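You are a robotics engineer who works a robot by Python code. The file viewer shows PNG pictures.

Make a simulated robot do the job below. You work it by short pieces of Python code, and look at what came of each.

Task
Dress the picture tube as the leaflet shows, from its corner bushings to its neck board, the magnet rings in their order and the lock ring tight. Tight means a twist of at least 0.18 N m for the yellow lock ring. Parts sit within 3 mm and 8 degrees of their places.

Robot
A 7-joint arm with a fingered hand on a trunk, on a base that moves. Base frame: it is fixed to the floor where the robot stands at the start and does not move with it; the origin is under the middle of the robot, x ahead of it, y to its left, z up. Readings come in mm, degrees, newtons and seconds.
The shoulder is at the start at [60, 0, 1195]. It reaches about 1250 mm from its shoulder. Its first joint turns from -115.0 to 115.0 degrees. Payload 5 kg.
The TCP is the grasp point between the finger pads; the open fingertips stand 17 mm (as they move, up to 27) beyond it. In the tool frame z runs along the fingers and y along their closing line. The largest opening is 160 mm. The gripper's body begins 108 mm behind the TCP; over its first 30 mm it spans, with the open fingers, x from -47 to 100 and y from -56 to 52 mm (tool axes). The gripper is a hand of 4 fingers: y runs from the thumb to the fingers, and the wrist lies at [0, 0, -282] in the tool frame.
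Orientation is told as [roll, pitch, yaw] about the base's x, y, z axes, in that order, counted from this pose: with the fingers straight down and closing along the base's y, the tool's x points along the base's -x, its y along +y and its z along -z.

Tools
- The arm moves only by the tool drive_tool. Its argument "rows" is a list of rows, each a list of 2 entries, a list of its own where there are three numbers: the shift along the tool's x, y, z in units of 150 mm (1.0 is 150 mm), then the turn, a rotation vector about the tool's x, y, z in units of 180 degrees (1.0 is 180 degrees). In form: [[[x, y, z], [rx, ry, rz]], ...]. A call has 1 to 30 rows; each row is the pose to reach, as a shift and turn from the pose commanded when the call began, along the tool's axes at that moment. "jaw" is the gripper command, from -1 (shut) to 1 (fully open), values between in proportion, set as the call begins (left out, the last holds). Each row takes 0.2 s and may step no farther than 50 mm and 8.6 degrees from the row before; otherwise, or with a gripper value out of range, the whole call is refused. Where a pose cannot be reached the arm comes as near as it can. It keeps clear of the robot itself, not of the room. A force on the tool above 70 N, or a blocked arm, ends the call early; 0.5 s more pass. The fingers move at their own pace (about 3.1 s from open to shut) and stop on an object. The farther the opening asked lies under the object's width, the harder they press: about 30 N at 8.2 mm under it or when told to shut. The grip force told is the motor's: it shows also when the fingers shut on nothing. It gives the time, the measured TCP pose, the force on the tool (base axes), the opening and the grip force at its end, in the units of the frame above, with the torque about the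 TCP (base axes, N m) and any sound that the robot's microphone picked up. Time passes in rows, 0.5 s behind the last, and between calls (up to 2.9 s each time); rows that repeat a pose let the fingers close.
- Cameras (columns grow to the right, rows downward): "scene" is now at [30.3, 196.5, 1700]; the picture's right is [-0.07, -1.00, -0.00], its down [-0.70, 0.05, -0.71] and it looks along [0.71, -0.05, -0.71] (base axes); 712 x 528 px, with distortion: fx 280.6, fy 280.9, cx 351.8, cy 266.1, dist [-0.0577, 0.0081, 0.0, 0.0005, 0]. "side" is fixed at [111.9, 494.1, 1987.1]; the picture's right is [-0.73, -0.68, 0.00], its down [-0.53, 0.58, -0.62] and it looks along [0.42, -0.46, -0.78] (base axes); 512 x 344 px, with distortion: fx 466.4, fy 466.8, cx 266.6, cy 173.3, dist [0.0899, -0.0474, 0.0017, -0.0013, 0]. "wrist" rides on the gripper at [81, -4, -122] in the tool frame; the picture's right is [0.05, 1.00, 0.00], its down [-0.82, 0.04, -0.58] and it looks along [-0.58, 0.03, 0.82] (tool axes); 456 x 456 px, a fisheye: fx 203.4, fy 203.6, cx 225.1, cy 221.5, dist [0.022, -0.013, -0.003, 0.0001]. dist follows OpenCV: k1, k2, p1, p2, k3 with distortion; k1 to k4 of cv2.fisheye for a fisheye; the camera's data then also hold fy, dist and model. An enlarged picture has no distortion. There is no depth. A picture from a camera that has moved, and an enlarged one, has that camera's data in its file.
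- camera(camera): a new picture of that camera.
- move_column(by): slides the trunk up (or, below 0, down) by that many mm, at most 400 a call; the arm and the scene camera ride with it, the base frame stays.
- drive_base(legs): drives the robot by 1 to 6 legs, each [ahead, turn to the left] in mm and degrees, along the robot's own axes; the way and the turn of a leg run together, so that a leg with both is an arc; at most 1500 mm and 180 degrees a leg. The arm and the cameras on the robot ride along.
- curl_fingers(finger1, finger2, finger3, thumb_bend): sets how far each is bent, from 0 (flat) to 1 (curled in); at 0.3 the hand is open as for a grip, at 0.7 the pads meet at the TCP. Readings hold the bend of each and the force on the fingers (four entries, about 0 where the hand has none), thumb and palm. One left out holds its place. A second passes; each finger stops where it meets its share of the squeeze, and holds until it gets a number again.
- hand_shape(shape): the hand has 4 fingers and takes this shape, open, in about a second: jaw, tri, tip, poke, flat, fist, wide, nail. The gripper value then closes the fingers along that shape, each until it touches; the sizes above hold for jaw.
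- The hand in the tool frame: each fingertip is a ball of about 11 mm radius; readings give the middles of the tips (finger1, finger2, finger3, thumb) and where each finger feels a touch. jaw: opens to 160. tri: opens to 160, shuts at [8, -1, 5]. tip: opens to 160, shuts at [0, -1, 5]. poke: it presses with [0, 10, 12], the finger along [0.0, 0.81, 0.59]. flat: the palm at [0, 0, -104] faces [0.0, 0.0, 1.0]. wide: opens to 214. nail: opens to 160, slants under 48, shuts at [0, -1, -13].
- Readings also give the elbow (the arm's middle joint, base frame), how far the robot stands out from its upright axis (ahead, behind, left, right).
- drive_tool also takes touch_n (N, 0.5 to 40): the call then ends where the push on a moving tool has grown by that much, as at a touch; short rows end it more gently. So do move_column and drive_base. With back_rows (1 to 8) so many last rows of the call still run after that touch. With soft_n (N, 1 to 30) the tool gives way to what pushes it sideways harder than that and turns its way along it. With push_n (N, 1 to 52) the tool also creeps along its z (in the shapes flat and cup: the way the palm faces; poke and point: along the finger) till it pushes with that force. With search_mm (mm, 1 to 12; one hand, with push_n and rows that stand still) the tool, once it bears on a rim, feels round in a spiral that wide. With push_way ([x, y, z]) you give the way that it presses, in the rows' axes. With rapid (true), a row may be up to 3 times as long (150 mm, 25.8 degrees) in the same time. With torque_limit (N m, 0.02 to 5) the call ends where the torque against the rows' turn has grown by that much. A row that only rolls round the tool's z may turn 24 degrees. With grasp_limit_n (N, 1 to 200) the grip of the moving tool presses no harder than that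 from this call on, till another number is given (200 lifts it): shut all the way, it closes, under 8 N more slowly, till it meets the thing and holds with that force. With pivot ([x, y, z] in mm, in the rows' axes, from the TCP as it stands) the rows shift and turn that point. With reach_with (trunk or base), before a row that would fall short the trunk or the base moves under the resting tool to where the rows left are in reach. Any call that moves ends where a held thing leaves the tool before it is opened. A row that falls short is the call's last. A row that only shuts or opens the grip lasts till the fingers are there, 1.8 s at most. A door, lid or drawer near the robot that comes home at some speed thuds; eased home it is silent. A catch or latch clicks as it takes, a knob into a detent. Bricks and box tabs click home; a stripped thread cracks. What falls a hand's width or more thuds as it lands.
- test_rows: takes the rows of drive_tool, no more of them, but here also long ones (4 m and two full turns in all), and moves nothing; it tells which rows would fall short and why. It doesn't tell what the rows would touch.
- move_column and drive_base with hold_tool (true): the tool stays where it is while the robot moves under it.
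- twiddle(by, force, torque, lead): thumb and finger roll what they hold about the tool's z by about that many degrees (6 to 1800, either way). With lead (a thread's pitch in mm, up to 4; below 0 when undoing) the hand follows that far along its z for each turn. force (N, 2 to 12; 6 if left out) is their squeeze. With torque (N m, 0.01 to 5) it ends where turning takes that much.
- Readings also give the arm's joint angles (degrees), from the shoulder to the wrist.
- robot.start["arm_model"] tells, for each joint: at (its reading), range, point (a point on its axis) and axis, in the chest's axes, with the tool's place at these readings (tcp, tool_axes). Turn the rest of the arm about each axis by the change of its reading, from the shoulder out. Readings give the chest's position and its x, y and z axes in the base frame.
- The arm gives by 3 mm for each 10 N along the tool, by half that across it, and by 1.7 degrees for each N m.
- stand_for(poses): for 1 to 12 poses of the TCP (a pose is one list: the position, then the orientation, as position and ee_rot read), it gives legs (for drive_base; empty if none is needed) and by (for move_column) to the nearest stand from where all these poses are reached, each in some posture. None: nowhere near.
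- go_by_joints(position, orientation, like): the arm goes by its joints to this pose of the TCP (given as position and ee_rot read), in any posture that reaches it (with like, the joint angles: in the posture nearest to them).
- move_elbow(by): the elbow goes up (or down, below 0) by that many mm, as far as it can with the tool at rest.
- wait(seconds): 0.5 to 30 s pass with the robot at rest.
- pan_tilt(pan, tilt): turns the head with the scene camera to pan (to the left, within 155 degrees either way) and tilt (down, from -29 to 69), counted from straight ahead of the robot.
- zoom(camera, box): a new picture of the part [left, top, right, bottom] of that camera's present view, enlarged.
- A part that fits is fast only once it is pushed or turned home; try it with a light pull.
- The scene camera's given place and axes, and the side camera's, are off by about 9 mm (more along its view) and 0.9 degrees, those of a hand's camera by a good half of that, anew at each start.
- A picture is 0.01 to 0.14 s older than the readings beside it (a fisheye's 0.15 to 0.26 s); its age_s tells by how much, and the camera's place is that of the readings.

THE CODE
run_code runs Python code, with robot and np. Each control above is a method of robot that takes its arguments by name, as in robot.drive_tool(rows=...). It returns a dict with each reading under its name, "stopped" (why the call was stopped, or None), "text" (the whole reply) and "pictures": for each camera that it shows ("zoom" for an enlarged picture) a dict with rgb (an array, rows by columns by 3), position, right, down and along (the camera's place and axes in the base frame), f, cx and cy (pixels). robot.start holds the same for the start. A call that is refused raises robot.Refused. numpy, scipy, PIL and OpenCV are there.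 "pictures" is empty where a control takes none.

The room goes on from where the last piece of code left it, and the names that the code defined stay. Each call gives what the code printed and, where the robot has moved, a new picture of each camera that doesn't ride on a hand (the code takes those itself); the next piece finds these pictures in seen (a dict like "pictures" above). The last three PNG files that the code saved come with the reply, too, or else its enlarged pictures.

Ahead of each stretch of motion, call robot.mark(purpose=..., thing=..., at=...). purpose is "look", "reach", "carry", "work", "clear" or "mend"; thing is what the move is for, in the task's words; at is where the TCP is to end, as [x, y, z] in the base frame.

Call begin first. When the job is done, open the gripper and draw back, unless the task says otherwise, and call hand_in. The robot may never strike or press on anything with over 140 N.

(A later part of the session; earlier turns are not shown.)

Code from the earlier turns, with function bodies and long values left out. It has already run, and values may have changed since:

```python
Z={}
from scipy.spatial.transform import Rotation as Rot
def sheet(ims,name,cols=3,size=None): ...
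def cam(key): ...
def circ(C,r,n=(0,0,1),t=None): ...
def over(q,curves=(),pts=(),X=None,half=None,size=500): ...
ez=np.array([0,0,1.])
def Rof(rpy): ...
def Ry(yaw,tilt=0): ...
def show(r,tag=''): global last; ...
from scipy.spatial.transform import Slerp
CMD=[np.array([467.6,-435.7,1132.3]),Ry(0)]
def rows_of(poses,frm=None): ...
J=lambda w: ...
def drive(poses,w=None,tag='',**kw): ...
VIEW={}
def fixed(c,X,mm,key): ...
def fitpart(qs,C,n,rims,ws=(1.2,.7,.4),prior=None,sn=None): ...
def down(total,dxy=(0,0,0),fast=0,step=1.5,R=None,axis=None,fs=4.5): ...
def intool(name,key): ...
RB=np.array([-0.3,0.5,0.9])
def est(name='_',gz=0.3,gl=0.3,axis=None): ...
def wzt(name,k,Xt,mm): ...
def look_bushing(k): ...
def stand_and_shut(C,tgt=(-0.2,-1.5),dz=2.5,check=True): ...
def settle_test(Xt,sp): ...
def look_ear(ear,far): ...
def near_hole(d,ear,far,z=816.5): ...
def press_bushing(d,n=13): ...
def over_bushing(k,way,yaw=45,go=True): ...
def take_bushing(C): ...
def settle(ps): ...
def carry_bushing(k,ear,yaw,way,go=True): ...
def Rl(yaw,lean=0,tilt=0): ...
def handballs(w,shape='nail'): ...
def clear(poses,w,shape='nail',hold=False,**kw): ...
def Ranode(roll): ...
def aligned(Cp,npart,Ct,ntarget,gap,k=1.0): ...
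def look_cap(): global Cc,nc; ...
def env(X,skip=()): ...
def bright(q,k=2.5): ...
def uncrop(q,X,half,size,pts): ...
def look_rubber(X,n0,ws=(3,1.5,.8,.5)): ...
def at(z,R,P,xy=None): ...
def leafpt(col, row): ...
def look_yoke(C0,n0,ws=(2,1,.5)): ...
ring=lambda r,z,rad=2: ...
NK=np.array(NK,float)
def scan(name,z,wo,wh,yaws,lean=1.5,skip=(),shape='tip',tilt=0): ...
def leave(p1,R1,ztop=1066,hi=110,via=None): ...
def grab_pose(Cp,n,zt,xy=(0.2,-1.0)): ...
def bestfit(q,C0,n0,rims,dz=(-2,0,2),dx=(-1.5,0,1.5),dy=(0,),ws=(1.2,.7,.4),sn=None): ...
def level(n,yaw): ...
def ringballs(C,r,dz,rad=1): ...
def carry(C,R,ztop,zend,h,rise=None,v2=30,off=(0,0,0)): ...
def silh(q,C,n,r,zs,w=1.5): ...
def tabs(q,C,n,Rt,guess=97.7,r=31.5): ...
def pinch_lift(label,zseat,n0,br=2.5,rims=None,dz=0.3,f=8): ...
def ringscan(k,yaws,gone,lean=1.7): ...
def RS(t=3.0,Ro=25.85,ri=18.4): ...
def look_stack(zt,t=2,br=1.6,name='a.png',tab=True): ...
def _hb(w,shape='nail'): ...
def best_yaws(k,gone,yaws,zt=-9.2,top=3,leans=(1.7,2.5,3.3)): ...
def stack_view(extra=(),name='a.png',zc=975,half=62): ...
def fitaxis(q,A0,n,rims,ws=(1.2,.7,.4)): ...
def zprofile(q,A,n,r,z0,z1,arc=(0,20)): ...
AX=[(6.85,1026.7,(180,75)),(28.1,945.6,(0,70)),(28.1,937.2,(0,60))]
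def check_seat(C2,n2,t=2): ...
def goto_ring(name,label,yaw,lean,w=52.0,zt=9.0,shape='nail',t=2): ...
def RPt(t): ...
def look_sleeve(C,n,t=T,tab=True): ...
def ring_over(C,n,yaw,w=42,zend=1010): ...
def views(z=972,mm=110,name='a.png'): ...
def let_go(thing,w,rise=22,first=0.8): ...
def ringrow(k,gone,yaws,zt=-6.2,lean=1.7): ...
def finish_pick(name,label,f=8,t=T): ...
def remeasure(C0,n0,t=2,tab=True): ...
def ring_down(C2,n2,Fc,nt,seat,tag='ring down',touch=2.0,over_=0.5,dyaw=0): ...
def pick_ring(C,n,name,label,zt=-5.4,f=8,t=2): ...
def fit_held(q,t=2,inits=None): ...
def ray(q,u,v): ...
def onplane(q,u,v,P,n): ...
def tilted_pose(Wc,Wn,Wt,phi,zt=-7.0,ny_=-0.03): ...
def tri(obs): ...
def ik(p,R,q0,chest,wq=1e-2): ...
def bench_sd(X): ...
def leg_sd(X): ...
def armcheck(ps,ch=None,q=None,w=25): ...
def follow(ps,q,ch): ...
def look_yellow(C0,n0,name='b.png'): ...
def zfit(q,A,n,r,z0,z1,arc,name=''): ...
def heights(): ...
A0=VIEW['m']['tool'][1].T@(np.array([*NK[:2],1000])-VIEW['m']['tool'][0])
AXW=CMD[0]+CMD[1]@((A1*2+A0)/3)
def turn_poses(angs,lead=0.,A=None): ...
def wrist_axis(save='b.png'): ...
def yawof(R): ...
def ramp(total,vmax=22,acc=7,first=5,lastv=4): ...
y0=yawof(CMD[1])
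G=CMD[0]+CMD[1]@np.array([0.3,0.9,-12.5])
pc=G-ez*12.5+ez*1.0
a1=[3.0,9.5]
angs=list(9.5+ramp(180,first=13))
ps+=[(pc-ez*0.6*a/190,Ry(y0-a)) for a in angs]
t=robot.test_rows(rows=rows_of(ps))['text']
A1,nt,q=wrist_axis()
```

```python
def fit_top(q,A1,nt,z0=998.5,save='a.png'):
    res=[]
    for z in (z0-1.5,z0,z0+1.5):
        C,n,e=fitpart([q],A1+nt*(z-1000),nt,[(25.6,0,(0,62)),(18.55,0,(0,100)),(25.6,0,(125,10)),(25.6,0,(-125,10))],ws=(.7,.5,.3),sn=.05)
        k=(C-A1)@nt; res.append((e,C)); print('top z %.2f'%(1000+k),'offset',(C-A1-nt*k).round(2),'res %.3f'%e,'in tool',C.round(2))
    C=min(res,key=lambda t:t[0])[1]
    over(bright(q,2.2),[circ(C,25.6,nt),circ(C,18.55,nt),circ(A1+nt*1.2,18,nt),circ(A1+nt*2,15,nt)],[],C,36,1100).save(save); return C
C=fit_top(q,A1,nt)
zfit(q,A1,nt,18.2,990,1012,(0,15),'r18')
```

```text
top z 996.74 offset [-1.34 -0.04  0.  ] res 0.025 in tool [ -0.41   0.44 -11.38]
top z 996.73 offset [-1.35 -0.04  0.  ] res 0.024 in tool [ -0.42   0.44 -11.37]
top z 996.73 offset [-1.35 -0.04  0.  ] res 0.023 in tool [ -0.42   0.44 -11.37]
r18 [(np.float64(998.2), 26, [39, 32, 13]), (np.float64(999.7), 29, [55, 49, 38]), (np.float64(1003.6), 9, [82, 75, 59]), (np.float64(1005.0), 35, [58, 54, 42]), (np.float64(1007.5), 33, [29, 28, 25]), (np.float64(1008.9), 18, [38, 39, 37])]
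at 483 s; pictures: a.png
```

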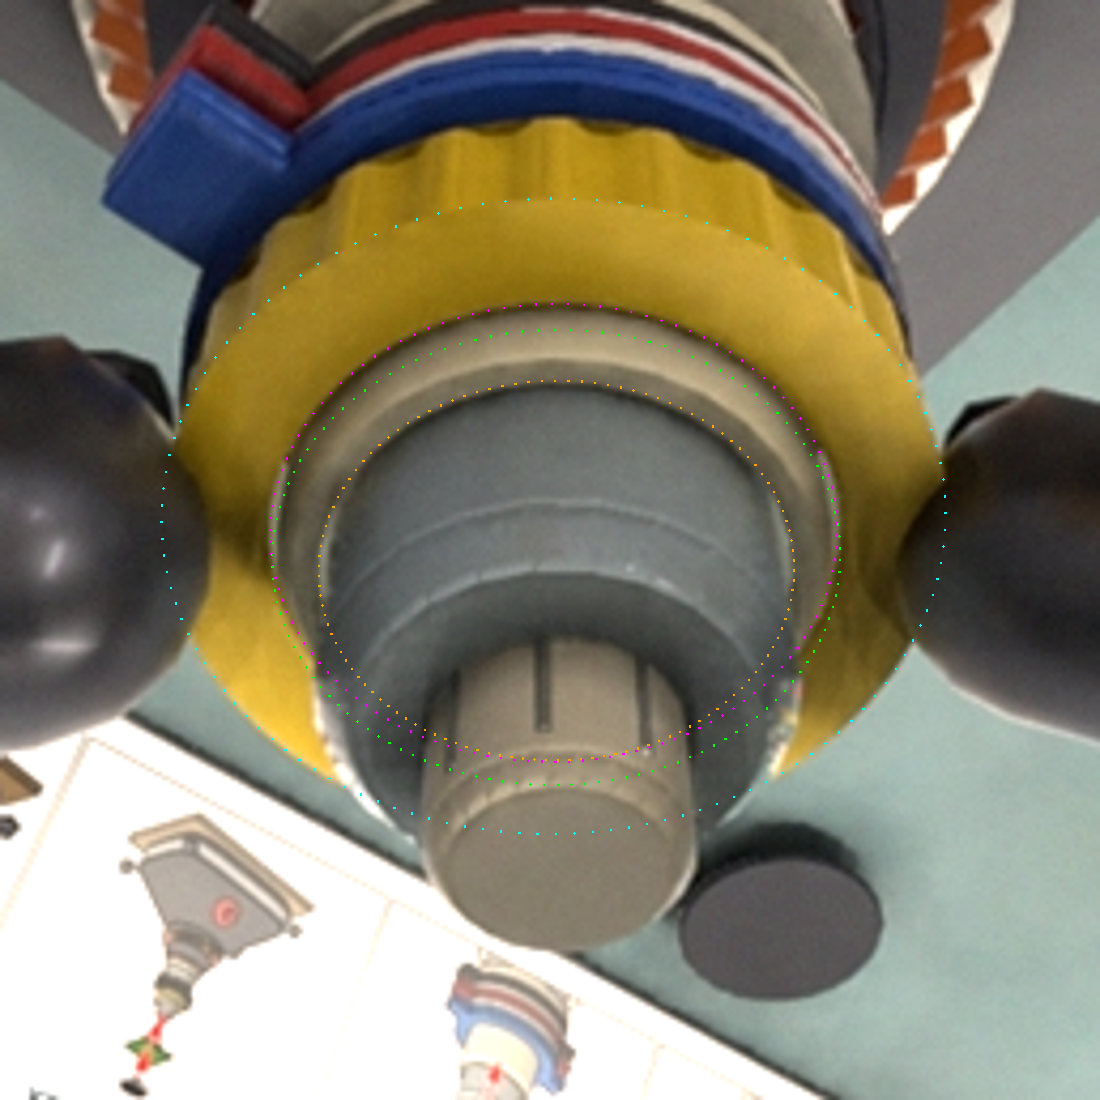

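```python
y0=yawof(CMD[1]); print(y0,CMD[0]); Z0=CMD[0][2]
pc=CMD[0]+CMD[1]@np.array([-0.3,0.5,0]); tot=402.
angs=[0,0.0]+list(ramp(tot,vmax=23.5,acc=8,first=6,lastv=3))
zs=np.array([1.0,5.0,7.5]+[8.0]*(len(angs)-3)); zs[-3:]=[7.2,6.2,6.0]
ps=[(pc+ez*z,Ry(y0+a)) for a,z in zip(angs,zs)]
def rows_of(poses,frm=None):
    """rotation vectors are unwrapped, so that rolls of more than half a turn run on"""
    p0,Rc=frm or CMD; out=[]; prev=np.zeros(3)
    for p,R in poses:
        v=Rot.from_matrix(Rc.T@R).as_rotvec(); a=np.linalg.norm(v)
        if np.linalg.norm(prev)>2.5:
            u=v/a if a>0.05 else prev/np.linalg.norm(prev)*np.sign(v@prev+1e-12)
            if a<=0.05: v=u*abs(v@u); a=np.linalg.norm(v)
            v=min([u*(a+2*np.pi*k) for k in(-2,-1,0,1,2)],key=lambda x:np.linalg.norm(x-prev))
        prev=v; out.append([(Rc.T@(p-p0)/150).tolist(),(v/np.pi).tolist()])
    return out
rw=rows_of(ps); print(len(rw)); print(np.array([x[1] for x in rw]).round(3).tolist())
print(robot.test_rows(rows=rw)['text'])
```

```text
40.79297725971054 [ 687.5021 -306.8604  984.3068]
22
[[0.0, 0.0, -0.0], [0.0, 0.0, -0.0], [0.0, 0.0, -0.033], [0.0, 0.0, -0.111], [0.0, 0.0, -0.232], [0.0, 0.0, -0.362], [0.0, 0.0, -0.492], [0.0, 0.0, -0.622], [0.0, 0.0, -0.752], [-0.0, 0.0, -0.882], [-0.0, 0.0, -1.012], [-0.0, 0.0, -1.142], [-0.0, 0.0, -1.271], [-0.0, 0.0, -1.401], [-0.0, 0.0, -1.531], [-0.001, 0.0, -1.661], [-0.001, 0.0, -1.791], [-0.004, -0.0, -1.921], [0.006, 0.002, -2.051], [0.002, 0.001, -2.156], [0.001, 0.001, -2.217], [0.001, 0.001, -2.233]]
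Traceback (most recent call last):
  File "code224", line 18, in <module>
    print(robot.test_rows(rows=rw)['text'])
          ~~~~~~~~~~~~~~~^^^^^^^^^
Refused: -2.2333328558372765 is not a number from -2.22222 to 2.22222
at 483 s; pictures: none, as the robot has not moved
```

```python
def roll_rows(angs,dzs,dxy=(0,0)):
    """angs: clockwise seen from above; dzs: down"""
    return [[[dxy[0]*min(1,(i+1)/2)/150,dxy[1]*min(1,(i+1)/2)/150,float(d)/150],[0,0,float(a)/180]] for i,(a,d) in enumerate(zip(angs,dzs))]
def roll(angs,dzs,dxy=(0,0),tag='',w=None,**kw):
    if w is not None: kw['jaw']=J(w)
    r=robot.drive_tool(rows=roll_rows(angs,dzs,dxy),**kw); show(r,tag); print('   tips',r['fingertips'][1],r['fingertips'][3],'q',r['joint angles'])
    CMD[0]=CMD[0]+CMD[1]@np.array([dxy[0],dxy[1],dzs[-1]]); CMD[1]=CMD[1]@Rot.from_euler('z',angs[-1],degrees=True).as_matrix()
    if r['stopped'] or 'short' in r['text']: CMD[0]=np.array(r['position'])-RB; CMD[1]=Rof(r['ee_rot'])
    return r
angs=[0,0.0]+list(-ramp(395,vmax=23.5,acc=8,first=6,lastv=3))
zs=-np.array([1.0,5.0,7.5]+[8.0]*(len(angs)-3)); zs[-3:]=[-7.4,-6.6,-6.5]
t=robot.test_rows(rows=roll_rows(angs,zs,(-0.3,0.5)))['text']; print(t[:300]); assert t.startswith('every row')
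r=roll(angs,zs,(-0.3,0.5),tag='swing back',w=58)
pt,Rt=est('m',gz=.4); A1,nt,q=wrist_axis(); C=fit_top(q,A1,nt,997.5,'b.png'); heights(); sheet([bright(Z['d_h'],1.5),bright(Z['s_h'],1.5)],'a.png',size=800)
```

```text
every row is in reach
fingertips at the last pose, as now bent (base frame): [[587.0, -311.0, 988.0], [655.0, -297.0, 1004.0], [595.0, -251.0, 990.0], [720.0, -314.0, 1006.0]]
swing back t 488.4 pos [685.7, -306.5, 991.9] rot [-0.1, 0.2, 76.1] F [-0.4, -0.3, -0.7] T [-0.04, 0.02, 0.03] w 57.7 gf 0.0 ff [0.0, 0.0, 0.0, 0.0, 0.0, 0.1] stop None
    joints allow a turn about the tool's z of: [360.0, -20.0]
   tips [0.1, 40.2, -3.9] [0.2, -41.8, -6.5] q [54.7, 45.1, 41.5, 97.2, -36.9, 52.0, -164.1]
   meas [ 686.13 -306.32  991.  ] meas-cmd [-1.28 -0.03  0.19] [-0.29 -0.07  0.35] -> cmd [ 687.02 -306.3   990.88]
axis in tool [ 2.04  0.1  -8.72] by pose [ 0.33 -0.85 -9.06] [ 0.005 -0.002 -1.   ] 0.119
wrist [(np.float64(975.5), 30, [53, 47, 51]), (np.float64(977.5), 27, [25, 29, 46]), (np.float64(980.5), 5, [16, 24, 45]), (np.float64(982.6), 11, [10, 16, 32]), (np.float64(989.0), 26, [47, 37, 13]), (np.float64(990.6), 14, [66, 52, 12]), (np.float64(999.5), 16, [83, 69, 30]), (np.float64(1002.4), 6, [77, 63, 27])]
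top z 999.08 offset [ 1.29 -0.19  0.01] res 0.057 in tool [ 3.32 -0.09 -7.79]
top z 996.89 offset [-1.06 -0.08 -0.  ] res 0.019 in tool [ 0.97  0.02 -5.62]
top z 996.89 offset [-1.06 -0.08 -0.  ] res 0.019 in tool [ 0.97  0.02 -5.62]
side [(np.float64(970.2), 42, [19, 18, 16]), (np.float64(970.7), 58, [42, 37, 34]), (np.float64(971.1), 77, [90, 68, 61]), (np.float64(971.6), 240, [75, 36, 31]), (np.float64(972.0), 101, [73, 23, 19]), (np.float64(972.8), 13, [80, 24, 20]), (np.float64(974.7), 8, [83, 29, 24]), (np.float64(975.8), 127, [115, 104, 95]), (np.float64(977.0), 5, [113, 107, 97]), (np.float64(979.0), 110, [27, 39, 66]), (np.float64(983.9), 15, [20, 31, 55]), (np.float64(985.4), 20, [10, 17, 33]), (np.float64(987.4), 135, [98, 77, 17]), (np.float64(997.4), 6, [105, 82, 13]), (np.float64(998.4), 63, [140, 112, 24]), (np.float64(1002.3), 5, [134, 106, 21]), (np.float64(1003.6), 6, [130, 102, 20])]
scene [(np.float64(987.1), 4, [132, 130, 128]), (np.float64(990.1), 13, [118, 116, 115]), (np.float64(993.5), 54, [69, 67, 67]), (np.float64(995.0), 41, [40, 38, 40]), (np.float64(996.1), 9, [43, 42, 43]), (np.float64(997.4), 5, [47, 46, 47]), (np.float64(999.2), 6, [53, 52, 53]), (np.float64(999.6), 6, [55, 53, 55]), (np.float64(1000.6), 4, [58, 56, 58]), (np.float64(1001.6), 6, [61, 59, 61]), (np.float64(1002.5), 4, [63, 62, 64])]
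at 488 s; pictures: scene, side, b.png, a.png
```

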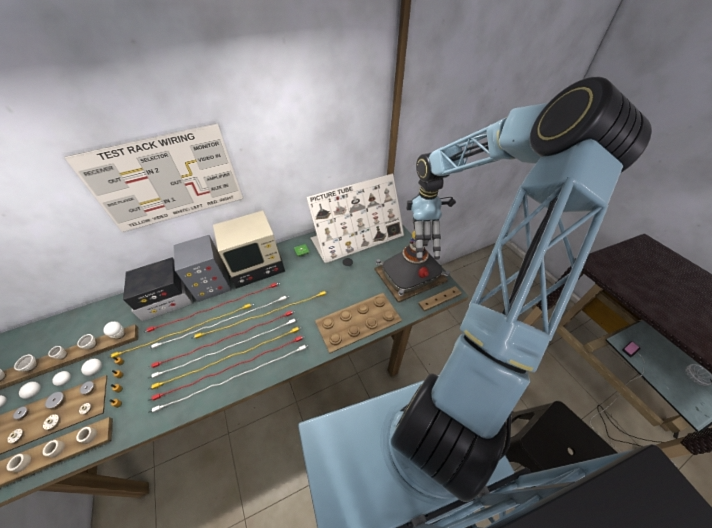

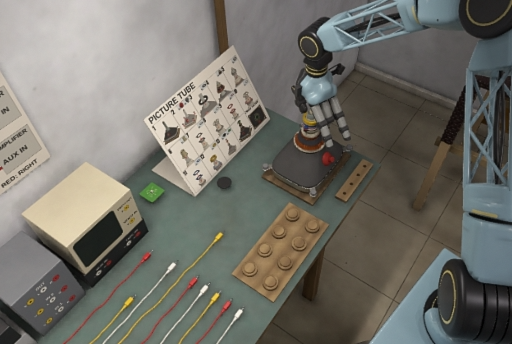

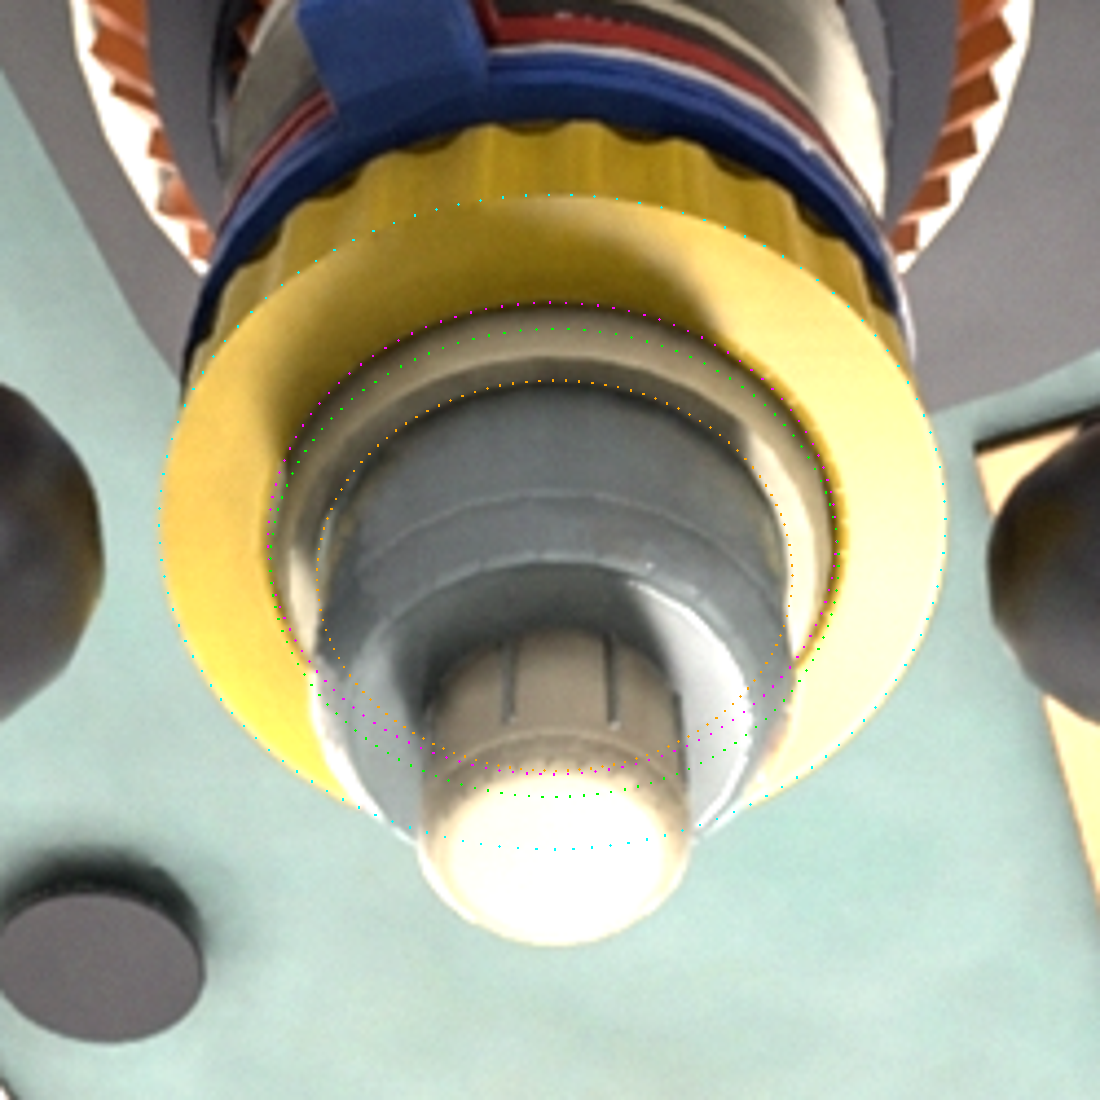

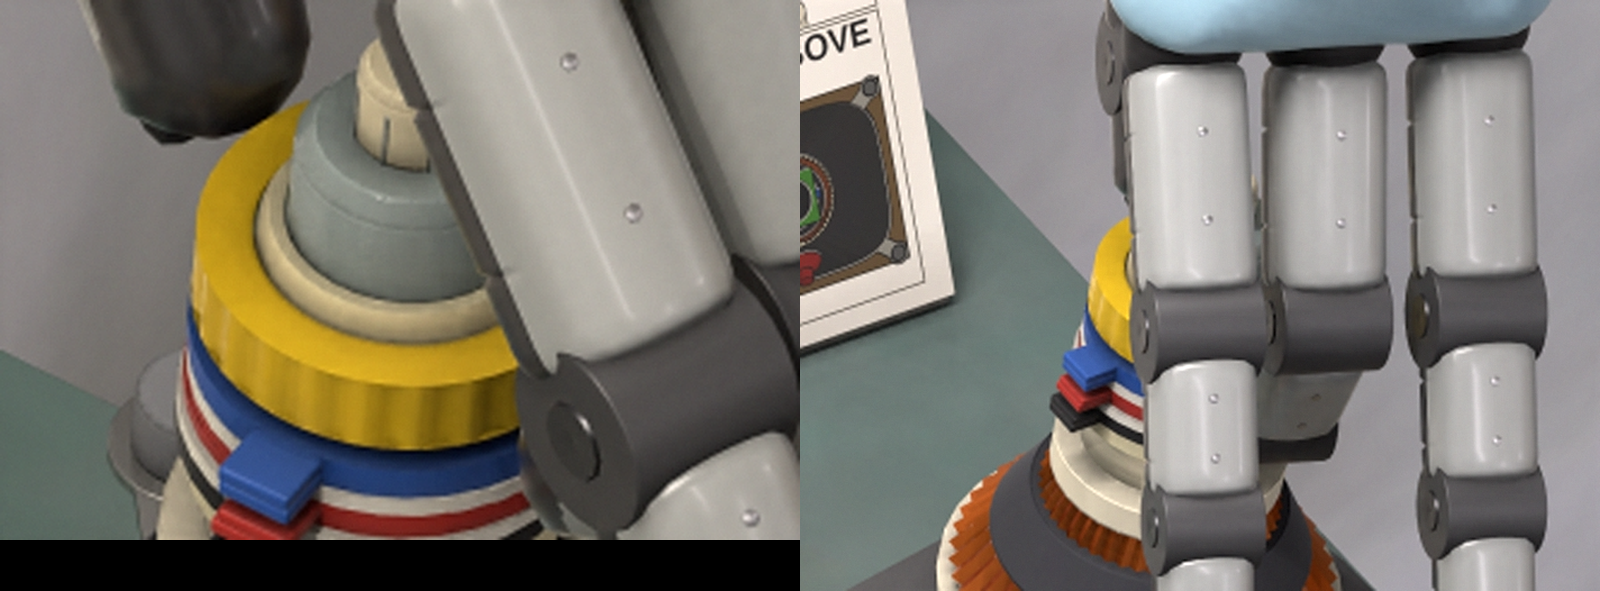

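```python
r=roll([0,0,0],[3.2,5.5,5.6],(0.9,0.1),tag='grip',jaw=-1,grasp_limit_n=12)
ft=r['fingertips']; assert r['grip_force']>8 and min(r['finger forces'][1],r['finger forces'][4])>4 and ft[1][2]<-10, ft
angs=ramp(392,vmax=22,acc=7,first=4,lastv=3); dz=angs/392*1.4
t=robot.test_rows(rows=roll_rows(angs,dz))['text']; print(t[:300]); assert t.startswith('every row')
r=roll(angs,dz,tag='turn 2',torque_limit=0.15)
pt,Rt=est('m',gz=.4); A1,nt,q=wrist_axis(); C=fit_top(q,A1,nt,994.5,'b.png')
```

```text
grip t 489.4 pos [686.4, -306.2, 987.2] rot [-0.1, 0.2, 75.9] F [-0.7, 0.1, -0.5] T [0.01, -0.07, -0.01] w 46.7 gf 11.9 ff [0.0, 6.3, 0.0, 0.0, 6.5, 0.0] stop None
    touch: [-, [0.9, 24.1, -12.4], -, [-0.1, -26.0, -12.0]]
    joints allow a turn about the tool's z of: [360.0, -20.0]
   tips [0.5, 32.6, -12.6] [0.3, -35.9, -11.0] q [54.6, 45.4, 41.2, 97.3, -37.1, 51.5, -163.8]
every row is in reach
fingertips at the last pose, as now bent (base frame): [[582.0, -241.0, 996.0], [664.0, -283.0, 997.0], [625.0, -199.0, 996.0], [712.0, -332.0, 996.0]]
turn 2 t 494.2 pos [686.5, -305.8, 984.8] rot [-0.1, -0.3, 43.5] F [-4.2, 0.9, -0.7] T [0.01, -0.02, 0.03] w 45.2 gf 11.8 ff [0.1, 11.2, 0.0, 0.0, 7.2, 0.1] stop None
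    touch: [-, [0.5, 23.6, -11.7], -, [0.0, -25.2, -11.0]]
    joints allow a turn about the tool's z of: [20.0, -360.0]
   tips [0.5, 32.6, -12.6] [-0.2, -35.3, -14.2] q [-7.8, 49.6, -50.3, 97.3, 45.6, 55.5, 166.5]
   meas [ 687.21 -306.05  984.25] meas-cmd [1.14 0.97 0.58] [ 0.15 -0.29 -0.36] -> cmd [ 687.05 -306.86  984.12]
axis in tool [  0.3   -0.9  -15.49] by pose [ -0.17  -0.66 -15.92] [-0.005 -0.002 -1.   ] 0.109
wrist [(np.float64(975.4), 50, [80, 69, 67]), (np.float64(977.6), 45, [39, 43, 59]), (np.float64(980.9), 5, [18, 28, 54]), (np.float64(983.0), 17, [9, 17, 36]), (np.float64(986.3), 33, [49, 40, 15])]
top z 995.54 offset [ 1.34 -0.23 -0.01] res 0.190 in tool [  1.67  -1.12 -11.04]
top z 995.02 offset [-0.95 -0.15  0.01] res 0.025 in tool [ -0.62  -1.04 -10.5 ]
top z 995.01 offset [-0.96 -0.15  0.01] res 0.027 in tool [ -0.63  -1.04 -10.5 ]
at 494 s; pictures: scene, side, b.png
```

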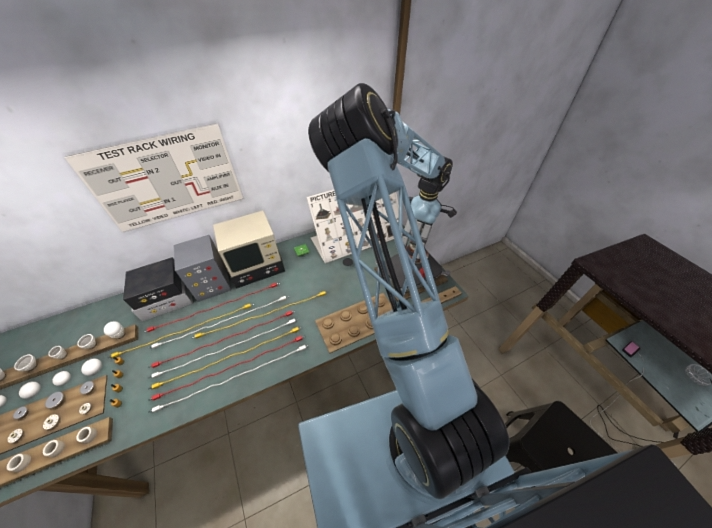

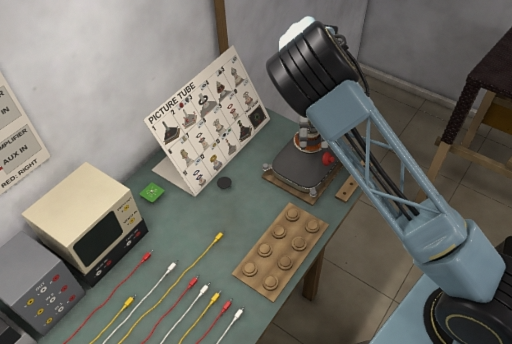

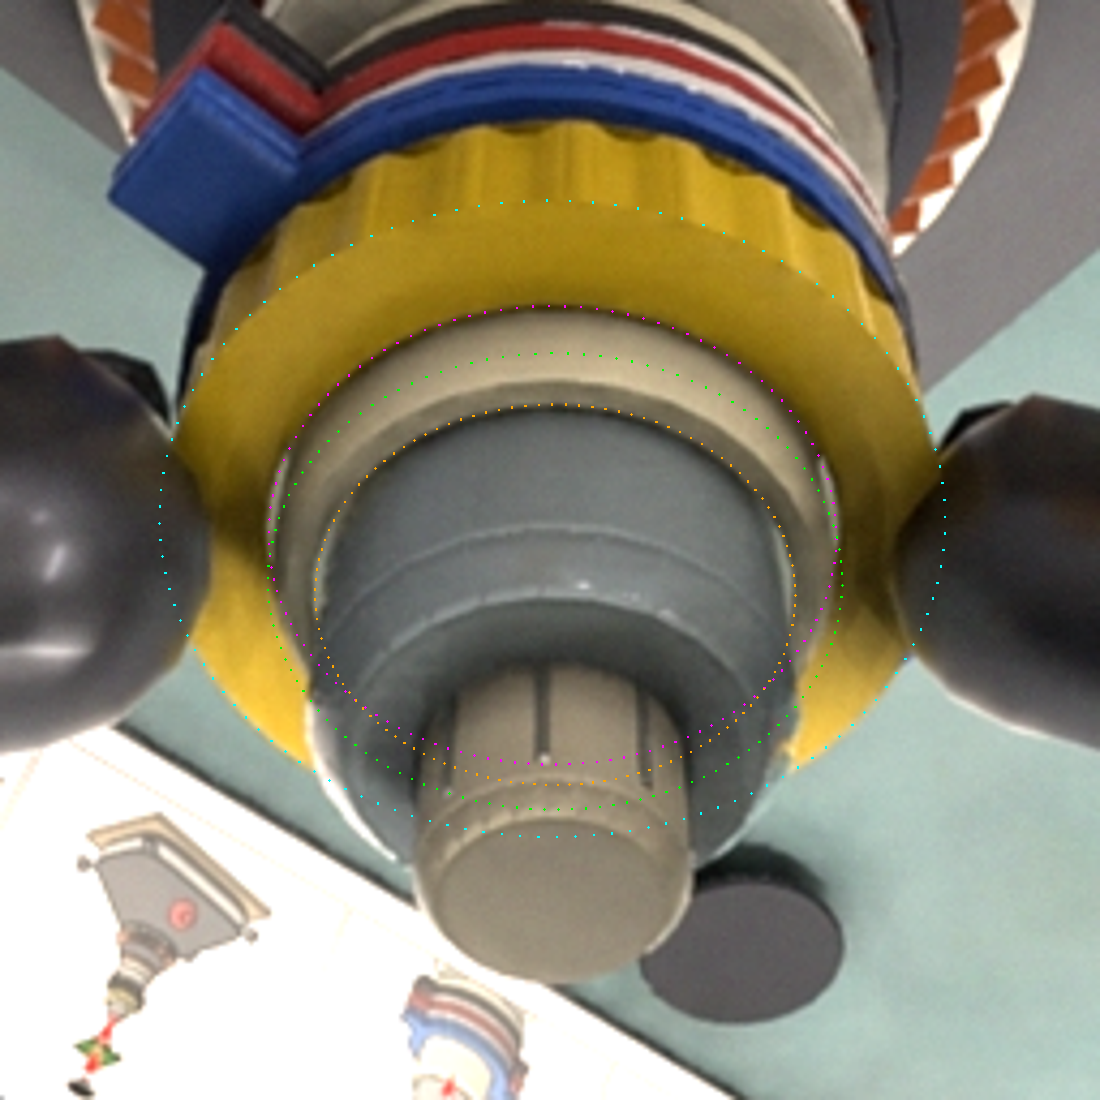

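```python
angs=[0,0.0]+list(-ramp(366,vmax=23.5,acc=8,first=6,lastv=3))
zs=-np.array([1.0,5.0,7.5]+[8.0]*(len(angs)-3)); zs[-3:]=[-7.4,-6.6,-6.5]
t=robot.test_rows(rows=roll_rows(angs,zs))['text']; assert t.startswith('every row')
r=roll(angs,zs,(-0.3,-0.3),tag='swing back',w=58,grasp_limit_n=30)
pt,Rt=est('m',gz=.4); A1,nt,q=wrist_axis(); C=fit_top(q,A1,nt,994.5,'b.png'); heights(); sheet([bright(Z['d_h'],1.5),bright(Z['s_h'],1.5)],'a.png',size=800)
```

```text
swing back t 498.9 pos [686.4, -306.9, 991.7] rot [-0.1, -0.3, 50.1] F [-0.1, 0.5, -0.2] T [0.02, 0.01, -0.03] w 57.7 gf 0.1 ff [0.1, 0.0, 0.0, 0.1, 0.0, 0.1] stop None
    joints allow a turn about the tool's z of: [360.0, -50.0]
   tips [0.0, 39.5, -3.5] [1.1, -42.0, -7.2] q [51.2, 43.1, 35.7, 97.1, -31.2, 49.9, -142.4]
   meas [ 686.99 -307.28  990.72] meas-cmd [-0.47 -0.42  0.11] [ 0.17 -0.25  0.24] -> cmd [ 687.33 -306.99  990.66]
axis in tool [ 0.11  0.23 -8.65] by pose [-0.41  0.1  -9.31] [-0.004 -0.002 -1.   ] 0.104
wrist [(np.float64(974.9), 44, [72, 62, 61]), (np.float64(977.1), 38, [33, 37, 52]), (np.float64(980.2), 4, [17, 26, 49]), (np.float64(982.4), 15, [9, 15, 32]), (np.float64(985.9), 28, [45, 36, 14]), (np.float64(996.7), 5, [67, 53, 9])]
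top z 996.95 offset [ 1.03 -0.26 -0.  ] res 0.058 in tool [ 1.15 -0.03 -5.6 ]
top z 995.67 offset [-0.38 -0.26  0.  ] res 0.021 in tool [-0.26 -0.03 -4.31]
top z 995.64 offset [-0.41 -0.21  0.  ] res 0.034 in tool [-0.28  0.02 -4.29]
side [(np.float64(970.2), 52, [21, 20, 19]), (np.float64(970.6), 62, [39, 38, 36]), (np.float64(970.8), 64, [51, 49, 47]), (np.float64(971.6), 410, [112, 109, 104]), (np.float64(972.4), 17, [118, 115, 110]), (np.float64(973.5), 6, [116, 113, 107]), (np.float64(981.7), 10, [112, 110, 104]), (np.float64(981.9), 10, [112, 109, 103]), (np.float64(985.9), 65, [36, 34, 33]), (np.float64(987.3), 9, [36, 34, 34]), (np.float64(988.1), 7, [40, 37, 37]), (np.float64(989.2), 4, [42, 40, 39]), (np.float64(993.9), 4, [51, 49, 48]), (np.float64(994.6), 5, [53, 51, 50]), (np.float64(995.1), 5, [55, 53, 51]), (np.float64(995.6), 4, [56, 54, 53]), (np.float64(996.3), 5, [59, 56, 54]), (np.float64(997.4), 5, [62, 59, 57]), (np.float64(1000.8), 5, [71, 67, 62]), (np.float64(1001.6), 4, [73, 69, 63]), (np.float64(1002.2), 4, [75, 71, 65])]
scene [(np.float64(971.3), 4, [18, 17, 17]), (np.float64(972.9), 28, [37, 35, 33]), (np.float64(974.7), 6, [46, 44, 42]), (np.float64(975.1), 7, [47, 46, 43]), (np.float64(975.5), 7, [48, 47, 44]), (np.float64(976.3), 4, [50, 48, 46]), (np.float64(994.1), 27, [29, 28, 27]), (np.float64(997.6), 5, [31, 30, 30]), (np.float64(997.8), 5, [32, 30, 31]), (np.float64(998.4), 5, [34, 32, 33]), (np.float64(999.2), 6, [37, 35, 35]), (np.float64(999.6), 6, [38, 36, 37]), (np.float64(1001.0), 4, [41, 40, 41]), (np.float64(1001.4), 4, [42, 41, 42]), (np.float64(1002.4), 4, [44, 43, 44])]
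at 499 s; pictures: scene, side, b.png, a.png
```

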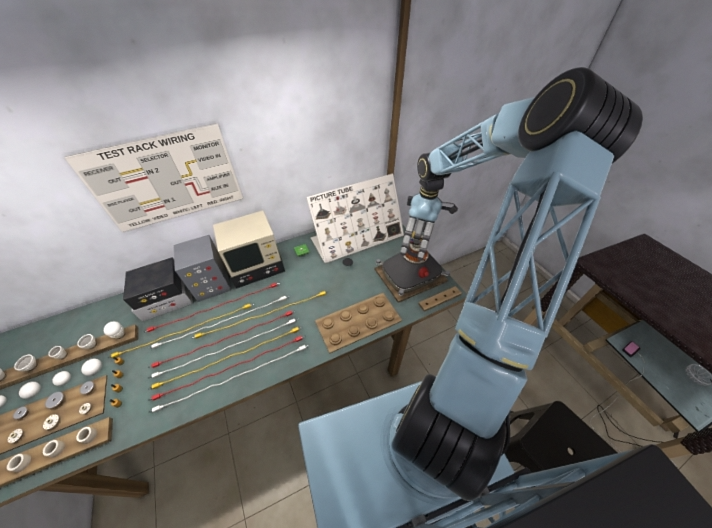

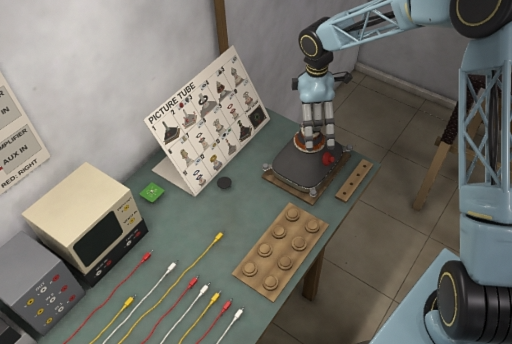

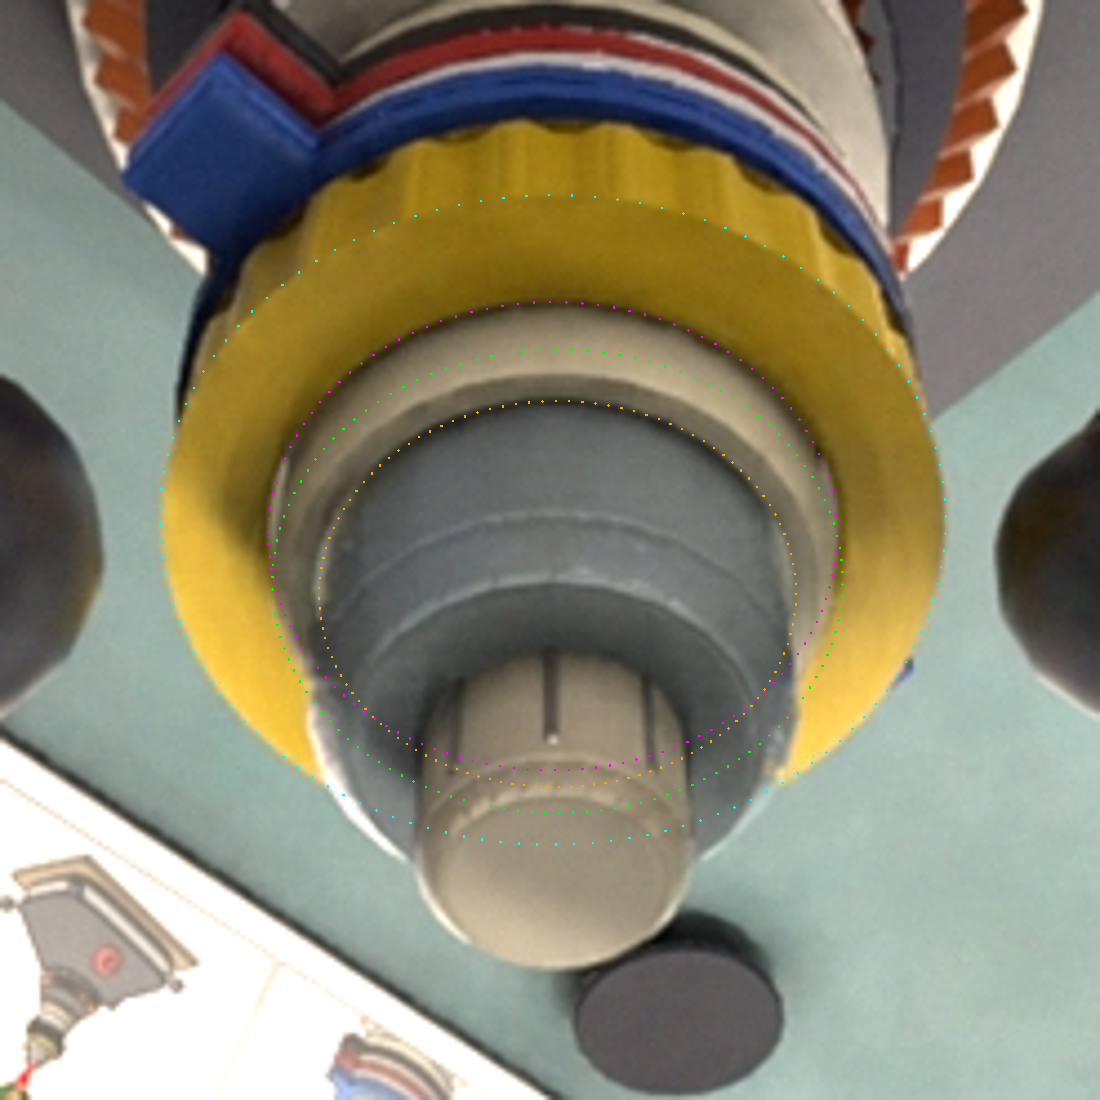

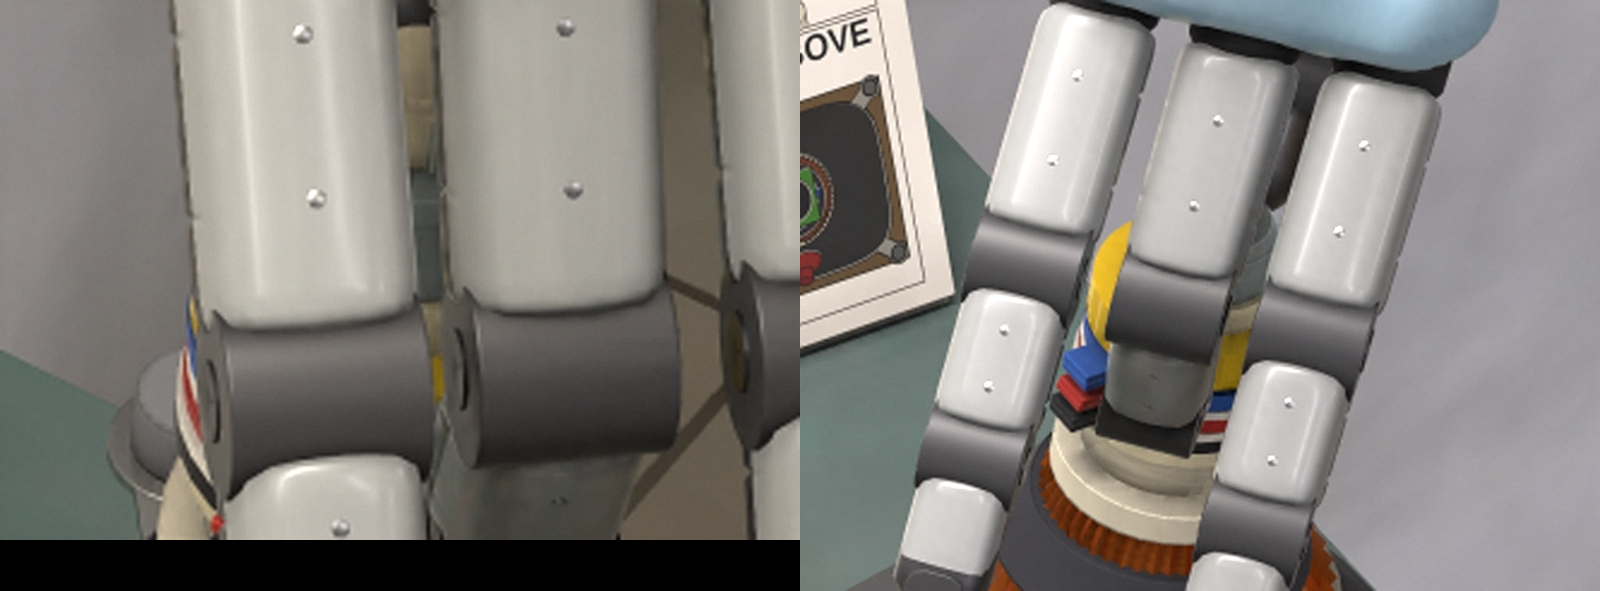

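```python
r=roll([0,0,0],[3.3,5.6,5.7],(-0.25,0.2),tag='grip',jaw=-1,grasp_limit_n=14)
ft=r['fingertips']; assert r['grip_force']>8 and min(r['finger forces'][1],r['finger forces'][4])>4 and ft[1][2]<-10, ft
angs=np.cumsum([4,11,18,20,20,20,18,14,10,7]+[5.5]*20); dz=np.minimum(angs/250,1)*0.8; print(angs[-1])
t=robot.test_rows(rows=roll_rows(angs,dz))['text']; assert t.startswith('every row')
r=roll(angs,dz,tag='turn 3',torque_limit=0.10)
pt,Rt=est('m',gz=.4); A1,nt,q=wrist_axis(); C=fit_top(q,A1,nt,993.5,'b.png'); heights(); sheet([bright(Z['d_h'],1.5),bright(Z['s_h'],1.5)],'a.png',size=800)
```

```text
grip t 500.0 pos [687.6, -306.1, 985.5] rot [-0.2, -0.3, 49.8] F [2.1, -0.7, 0.2] T [-0.02, 0.0, 0.03] w 49.4 gf 8.2 ff [0.1, 0.3, 0.0, 0.1, 1.6, 0.0] stop None
    touch: [-, [1.2, 26.3, -9.3], -, [-2.6, -24.6, -10.4]]
    joints allow a turn about the tool's z of: [360.0, -50.0]
   tips [0.2, 36.3, -10.1] [0.2, -35.1, -13.8] q [51.0, 43.5, 35.4, 97.1, -31.3, 49.4, -142.0]
Traceback (most recent call last):
  File "code228", line 2, in <module>
    ft=r['fingertips']; assert r['grip_force']>8 and min(r['finger forces'][1],r['finger forces'][4])>4 and ft[1][2]<-10, ft
                               ^^^^^^^^^^^^^^^^^^^^^^^^^^^^^^^^^^^^^^^^^^^^^^^^^^^^^^^^^^^^^^^^^^^^^^^^^^^^^^^^^^^^^^^^^
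AssertionError: [[29.9, 125.3, -15.4], [0.2, 36.3, -10.1], [-30.3, 124.4, -13.9], [0.2, -35.1, -13.8]]
at 500 s; pictures: scene, side
```

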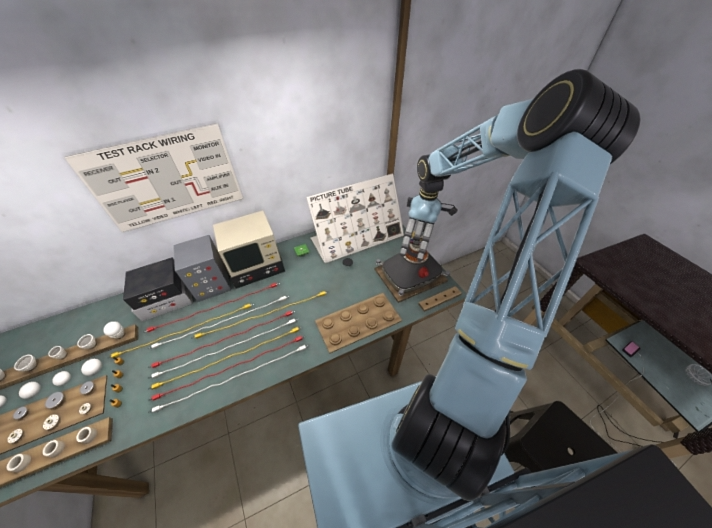

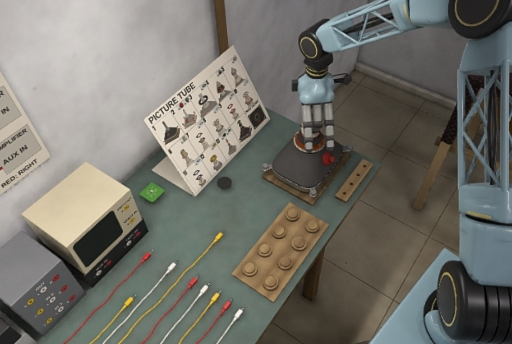

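```python
rc=robot.camera(camera='wrist'); print(rc['text'][:900])
pt,Rt=est('m',gz=.3); A1,nt,q=wrist_axis(); C=fit_top(q,A1,nt,994.5,'b.png')
```

```text
taken
   meas [ 688.81 -307.42  984.78] meas-cmd [ 1.16 -0.65 -0.24] [ 0.08 -0.29 -0.11] -> cmd [ 687.69 -306.86  984.89]
axis in tool [  0.61   0.2  -14.72] by pose [  0.32   1.05 -15.14] [-0.005 -0.004 -1.   ] 0.103
wrist [(np.float64(975.4), 51, [84, 71, 69]), (np.float64(977.6), 48, [37, 42, 59]), (np.float64(980.9), 6, [20, 30, 57]), (np.float64(982.9), 17, [11, 19, 38]), (np.float64(986.3), 38, [55, 45, 18]), (np.float64(997.2), 7, [74, 58, 10])]
top z 997.58 offset [ 2.2  -0.28 -0.01] res 0.095 in tool [  2.82  -0.07 -12.3 ]
top z 994.77 offset [-1.06 -0.07  0.01] res 0.017 in tool [-0.43  0.15 -9.48]
top z 994.74 offset [-1.1  -0.07  0.01] res 0.017 in tool [-0.47  0.15 -9.45]
at 500 s; pictures: b.png
```

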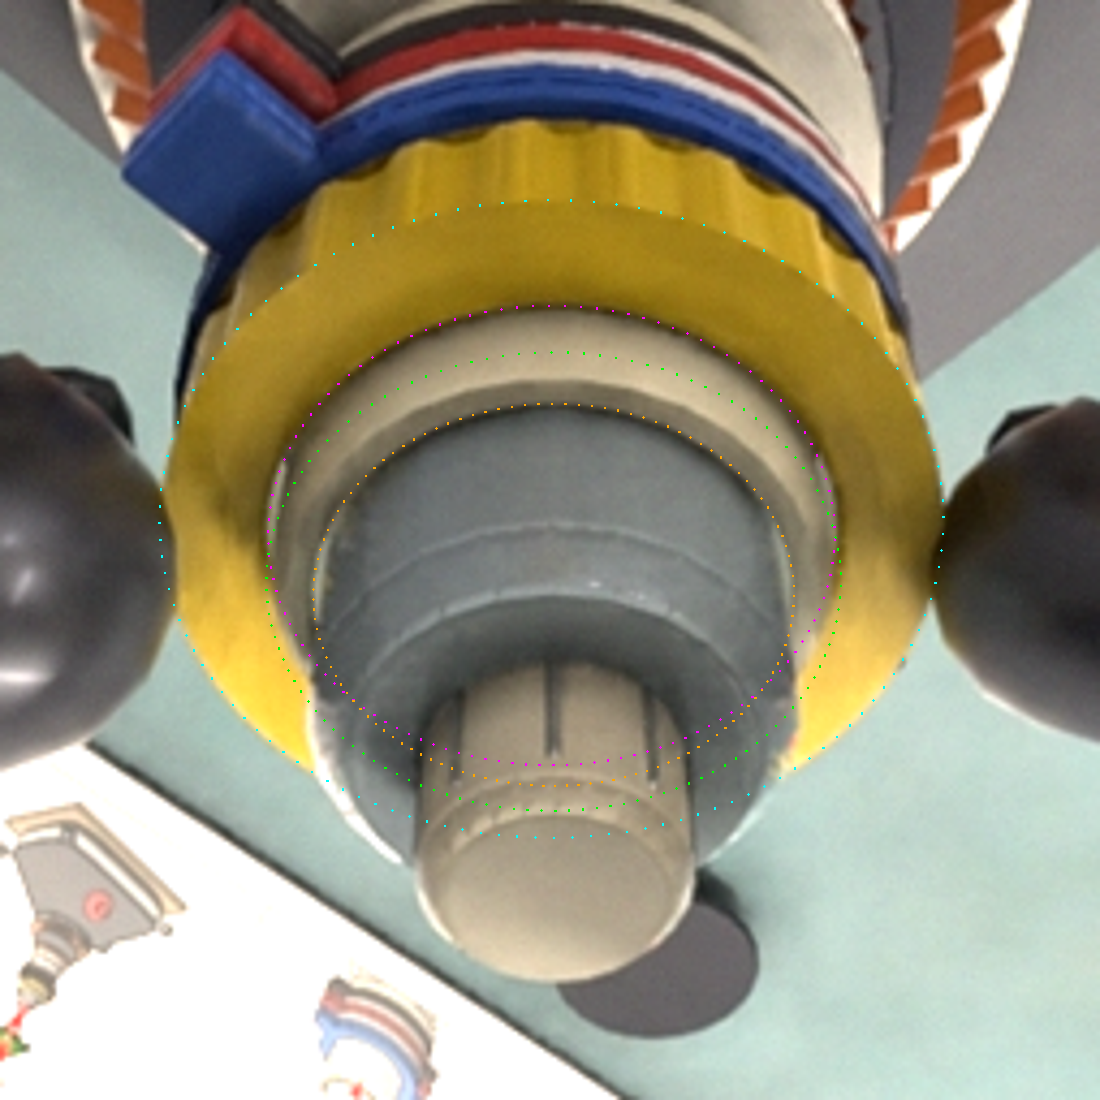

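```python
r=roll([0,0],[0.3,0.4],tag='grip',jaw=-1,grasp_limit_n=14)
ft=r['fingertips']; assert r['grip_force']>8 and min(r['finger forces'][1],r['finger forces'][4])>4 and ft[1][2]<-10, ft
angs=np.cumsum([4,11,18,20,20,20,18,14,10,7]+[5.5]*20); dz=np.minimum(angs/250,1)*0.8; print(angs[-1])
t=robot.test_rows(rows=roll_rows(angs,dz))['text']; assert t.startswith('every row')
r=roll(angs,dz,tag='turn 3',torque_limit=0.10)
pt,Rt=est('m',gz=.4); A1,nt,q=wrist_axis(); C=fit_top(q,A1,nt,993.5,'b.png'); heights(); sheet([bright(Z['d_h'],1.5),bright(Z['s_h'],1.5)],'a.png',size=800)
```

```text
grip t 500.9 pos [687.4, -305.9, 985.3] rot [-0.3, -0.3, 49.8] F [0.2, -0.3, 1.0] T [-0.03, -0.03, -0.01] w 41.0 gf 14.5 ff [0.0, 13.0, 0.0, 0.0, 12.4, 0.1] stop None
    touch: [-, [0.7, 25.3, -10.0], -, [-0.5, -24.5, -8.9]]
    joints allow a turn about the tool's z of: [360.0, -50.0]
   tips [0.0, 33.2, -10.7] [0.4, -33.7, -13.7] q [51.0, 43.4, 35.4, 97.2, -31.4, 49.3, -141.9]
252.0
turn 3 t 507.3 pos [687.6, -304.9, 985.0] rot [0.0, 0.1, 157.7] F [3.2, -0.5, 0.5] T [0.11, 0.01, 0.01] w 41.0 gf 14.8 ff [0.1, 12.0, 0.0, 0.0, 13.3, 0.0] stop None
    touch: [-, [1.2, 24.8, -8.8], -, [-0.5, -24.9, -7.5]]
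    joints allow a turn about the tool's z of: [130.0, -300.0]
   tips [0.0, 33.2, -10.7] [0.4, -33.7, -13.7] q [7.1, 41.1, -26.5, 97.1, 23.5, 47.2, 68.3]
   meas [ 687.89 -305.68  983.93] meas-cmd [-0.28  1.25  0.09] [-0.13  0.08 -0.23] -> cmd [ 687.61 -306.49  983.72]
axis in tool [ -0.05   1.09 -14.62] by pose [ -0.37   0.92 -16.1 ] [ 0.001  0.003 -1.   ] 0.162
wrist [(np.float64(974.9), 38, [79, 63, 67]), (np.float64(976.5), 37, [41, 46, 67]), (np.float64(981.2), 39, [10, 12, 21]), (np.float64(983.2), 38, [51, 41, 14]), (np.float64(983.9), 32, [66, 53, 17]), (np.float64(984.6), 23, [77, 62, 18]), (np.float64(994.3), 30, [60, 48, 8])]
top z 994.19 offset [ 0.21 -0.59 -0.  ] res 0.046 in tool [ 0.16  0.48 -8.82]
top z 994.25 offset [ 0.05 -0.85 -0.  ] res 0.017 in tool [-0.01  0.22 -8.88]
top z 994.26 offset [ 0.05 -0.85 -0.  ] res 0.016 in tool [-0.01  0.22 -8.88]
side [(np.float64(970.2), 47, [22, 20, 18]), (np.float64(970.7), 64, [45, 40, 36]), (np.float64(971.1), 79, [99, 71, 63]), (np.float64(971.6), 259, [84, 38, 32]), (np.float64(971.9), 102, [82, 27, 22]), (np.float64(972.8), 13, [90, 26, 22]), (np.float64(974.7), 9, [90, 33, 27]), (np.float64(975.7), 147, [126, 113, 102]), (np.float64(978.9), 115, [31, 45, 75]), (np.float64(983.8), 125, [107, 85, 17]), (np.float64(985.3), 6, [114, 89, 14]), (np.float64(994.8), 48, [143, 113, 24]), (np.float64(998.6), 4, [135, 106, 22]), (np.float64(999.9), 12, [124, 97, 20]), (np.float64(1001.7), 51, [79, 69, 44]), (np.float64(1002.8), 39, [98, 88, 66])]
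scene [(np.float64(968.7), 39, [59, 58, 58]), (np.float64(970.0), 5, [59, 57, 57]), (np.float64(972.1), 23, [48, 40, 40]), (np.float64(976.0), 5, [47, 44, 45])]
at 507 s; pictures: scene, side, b.png, a.png
```

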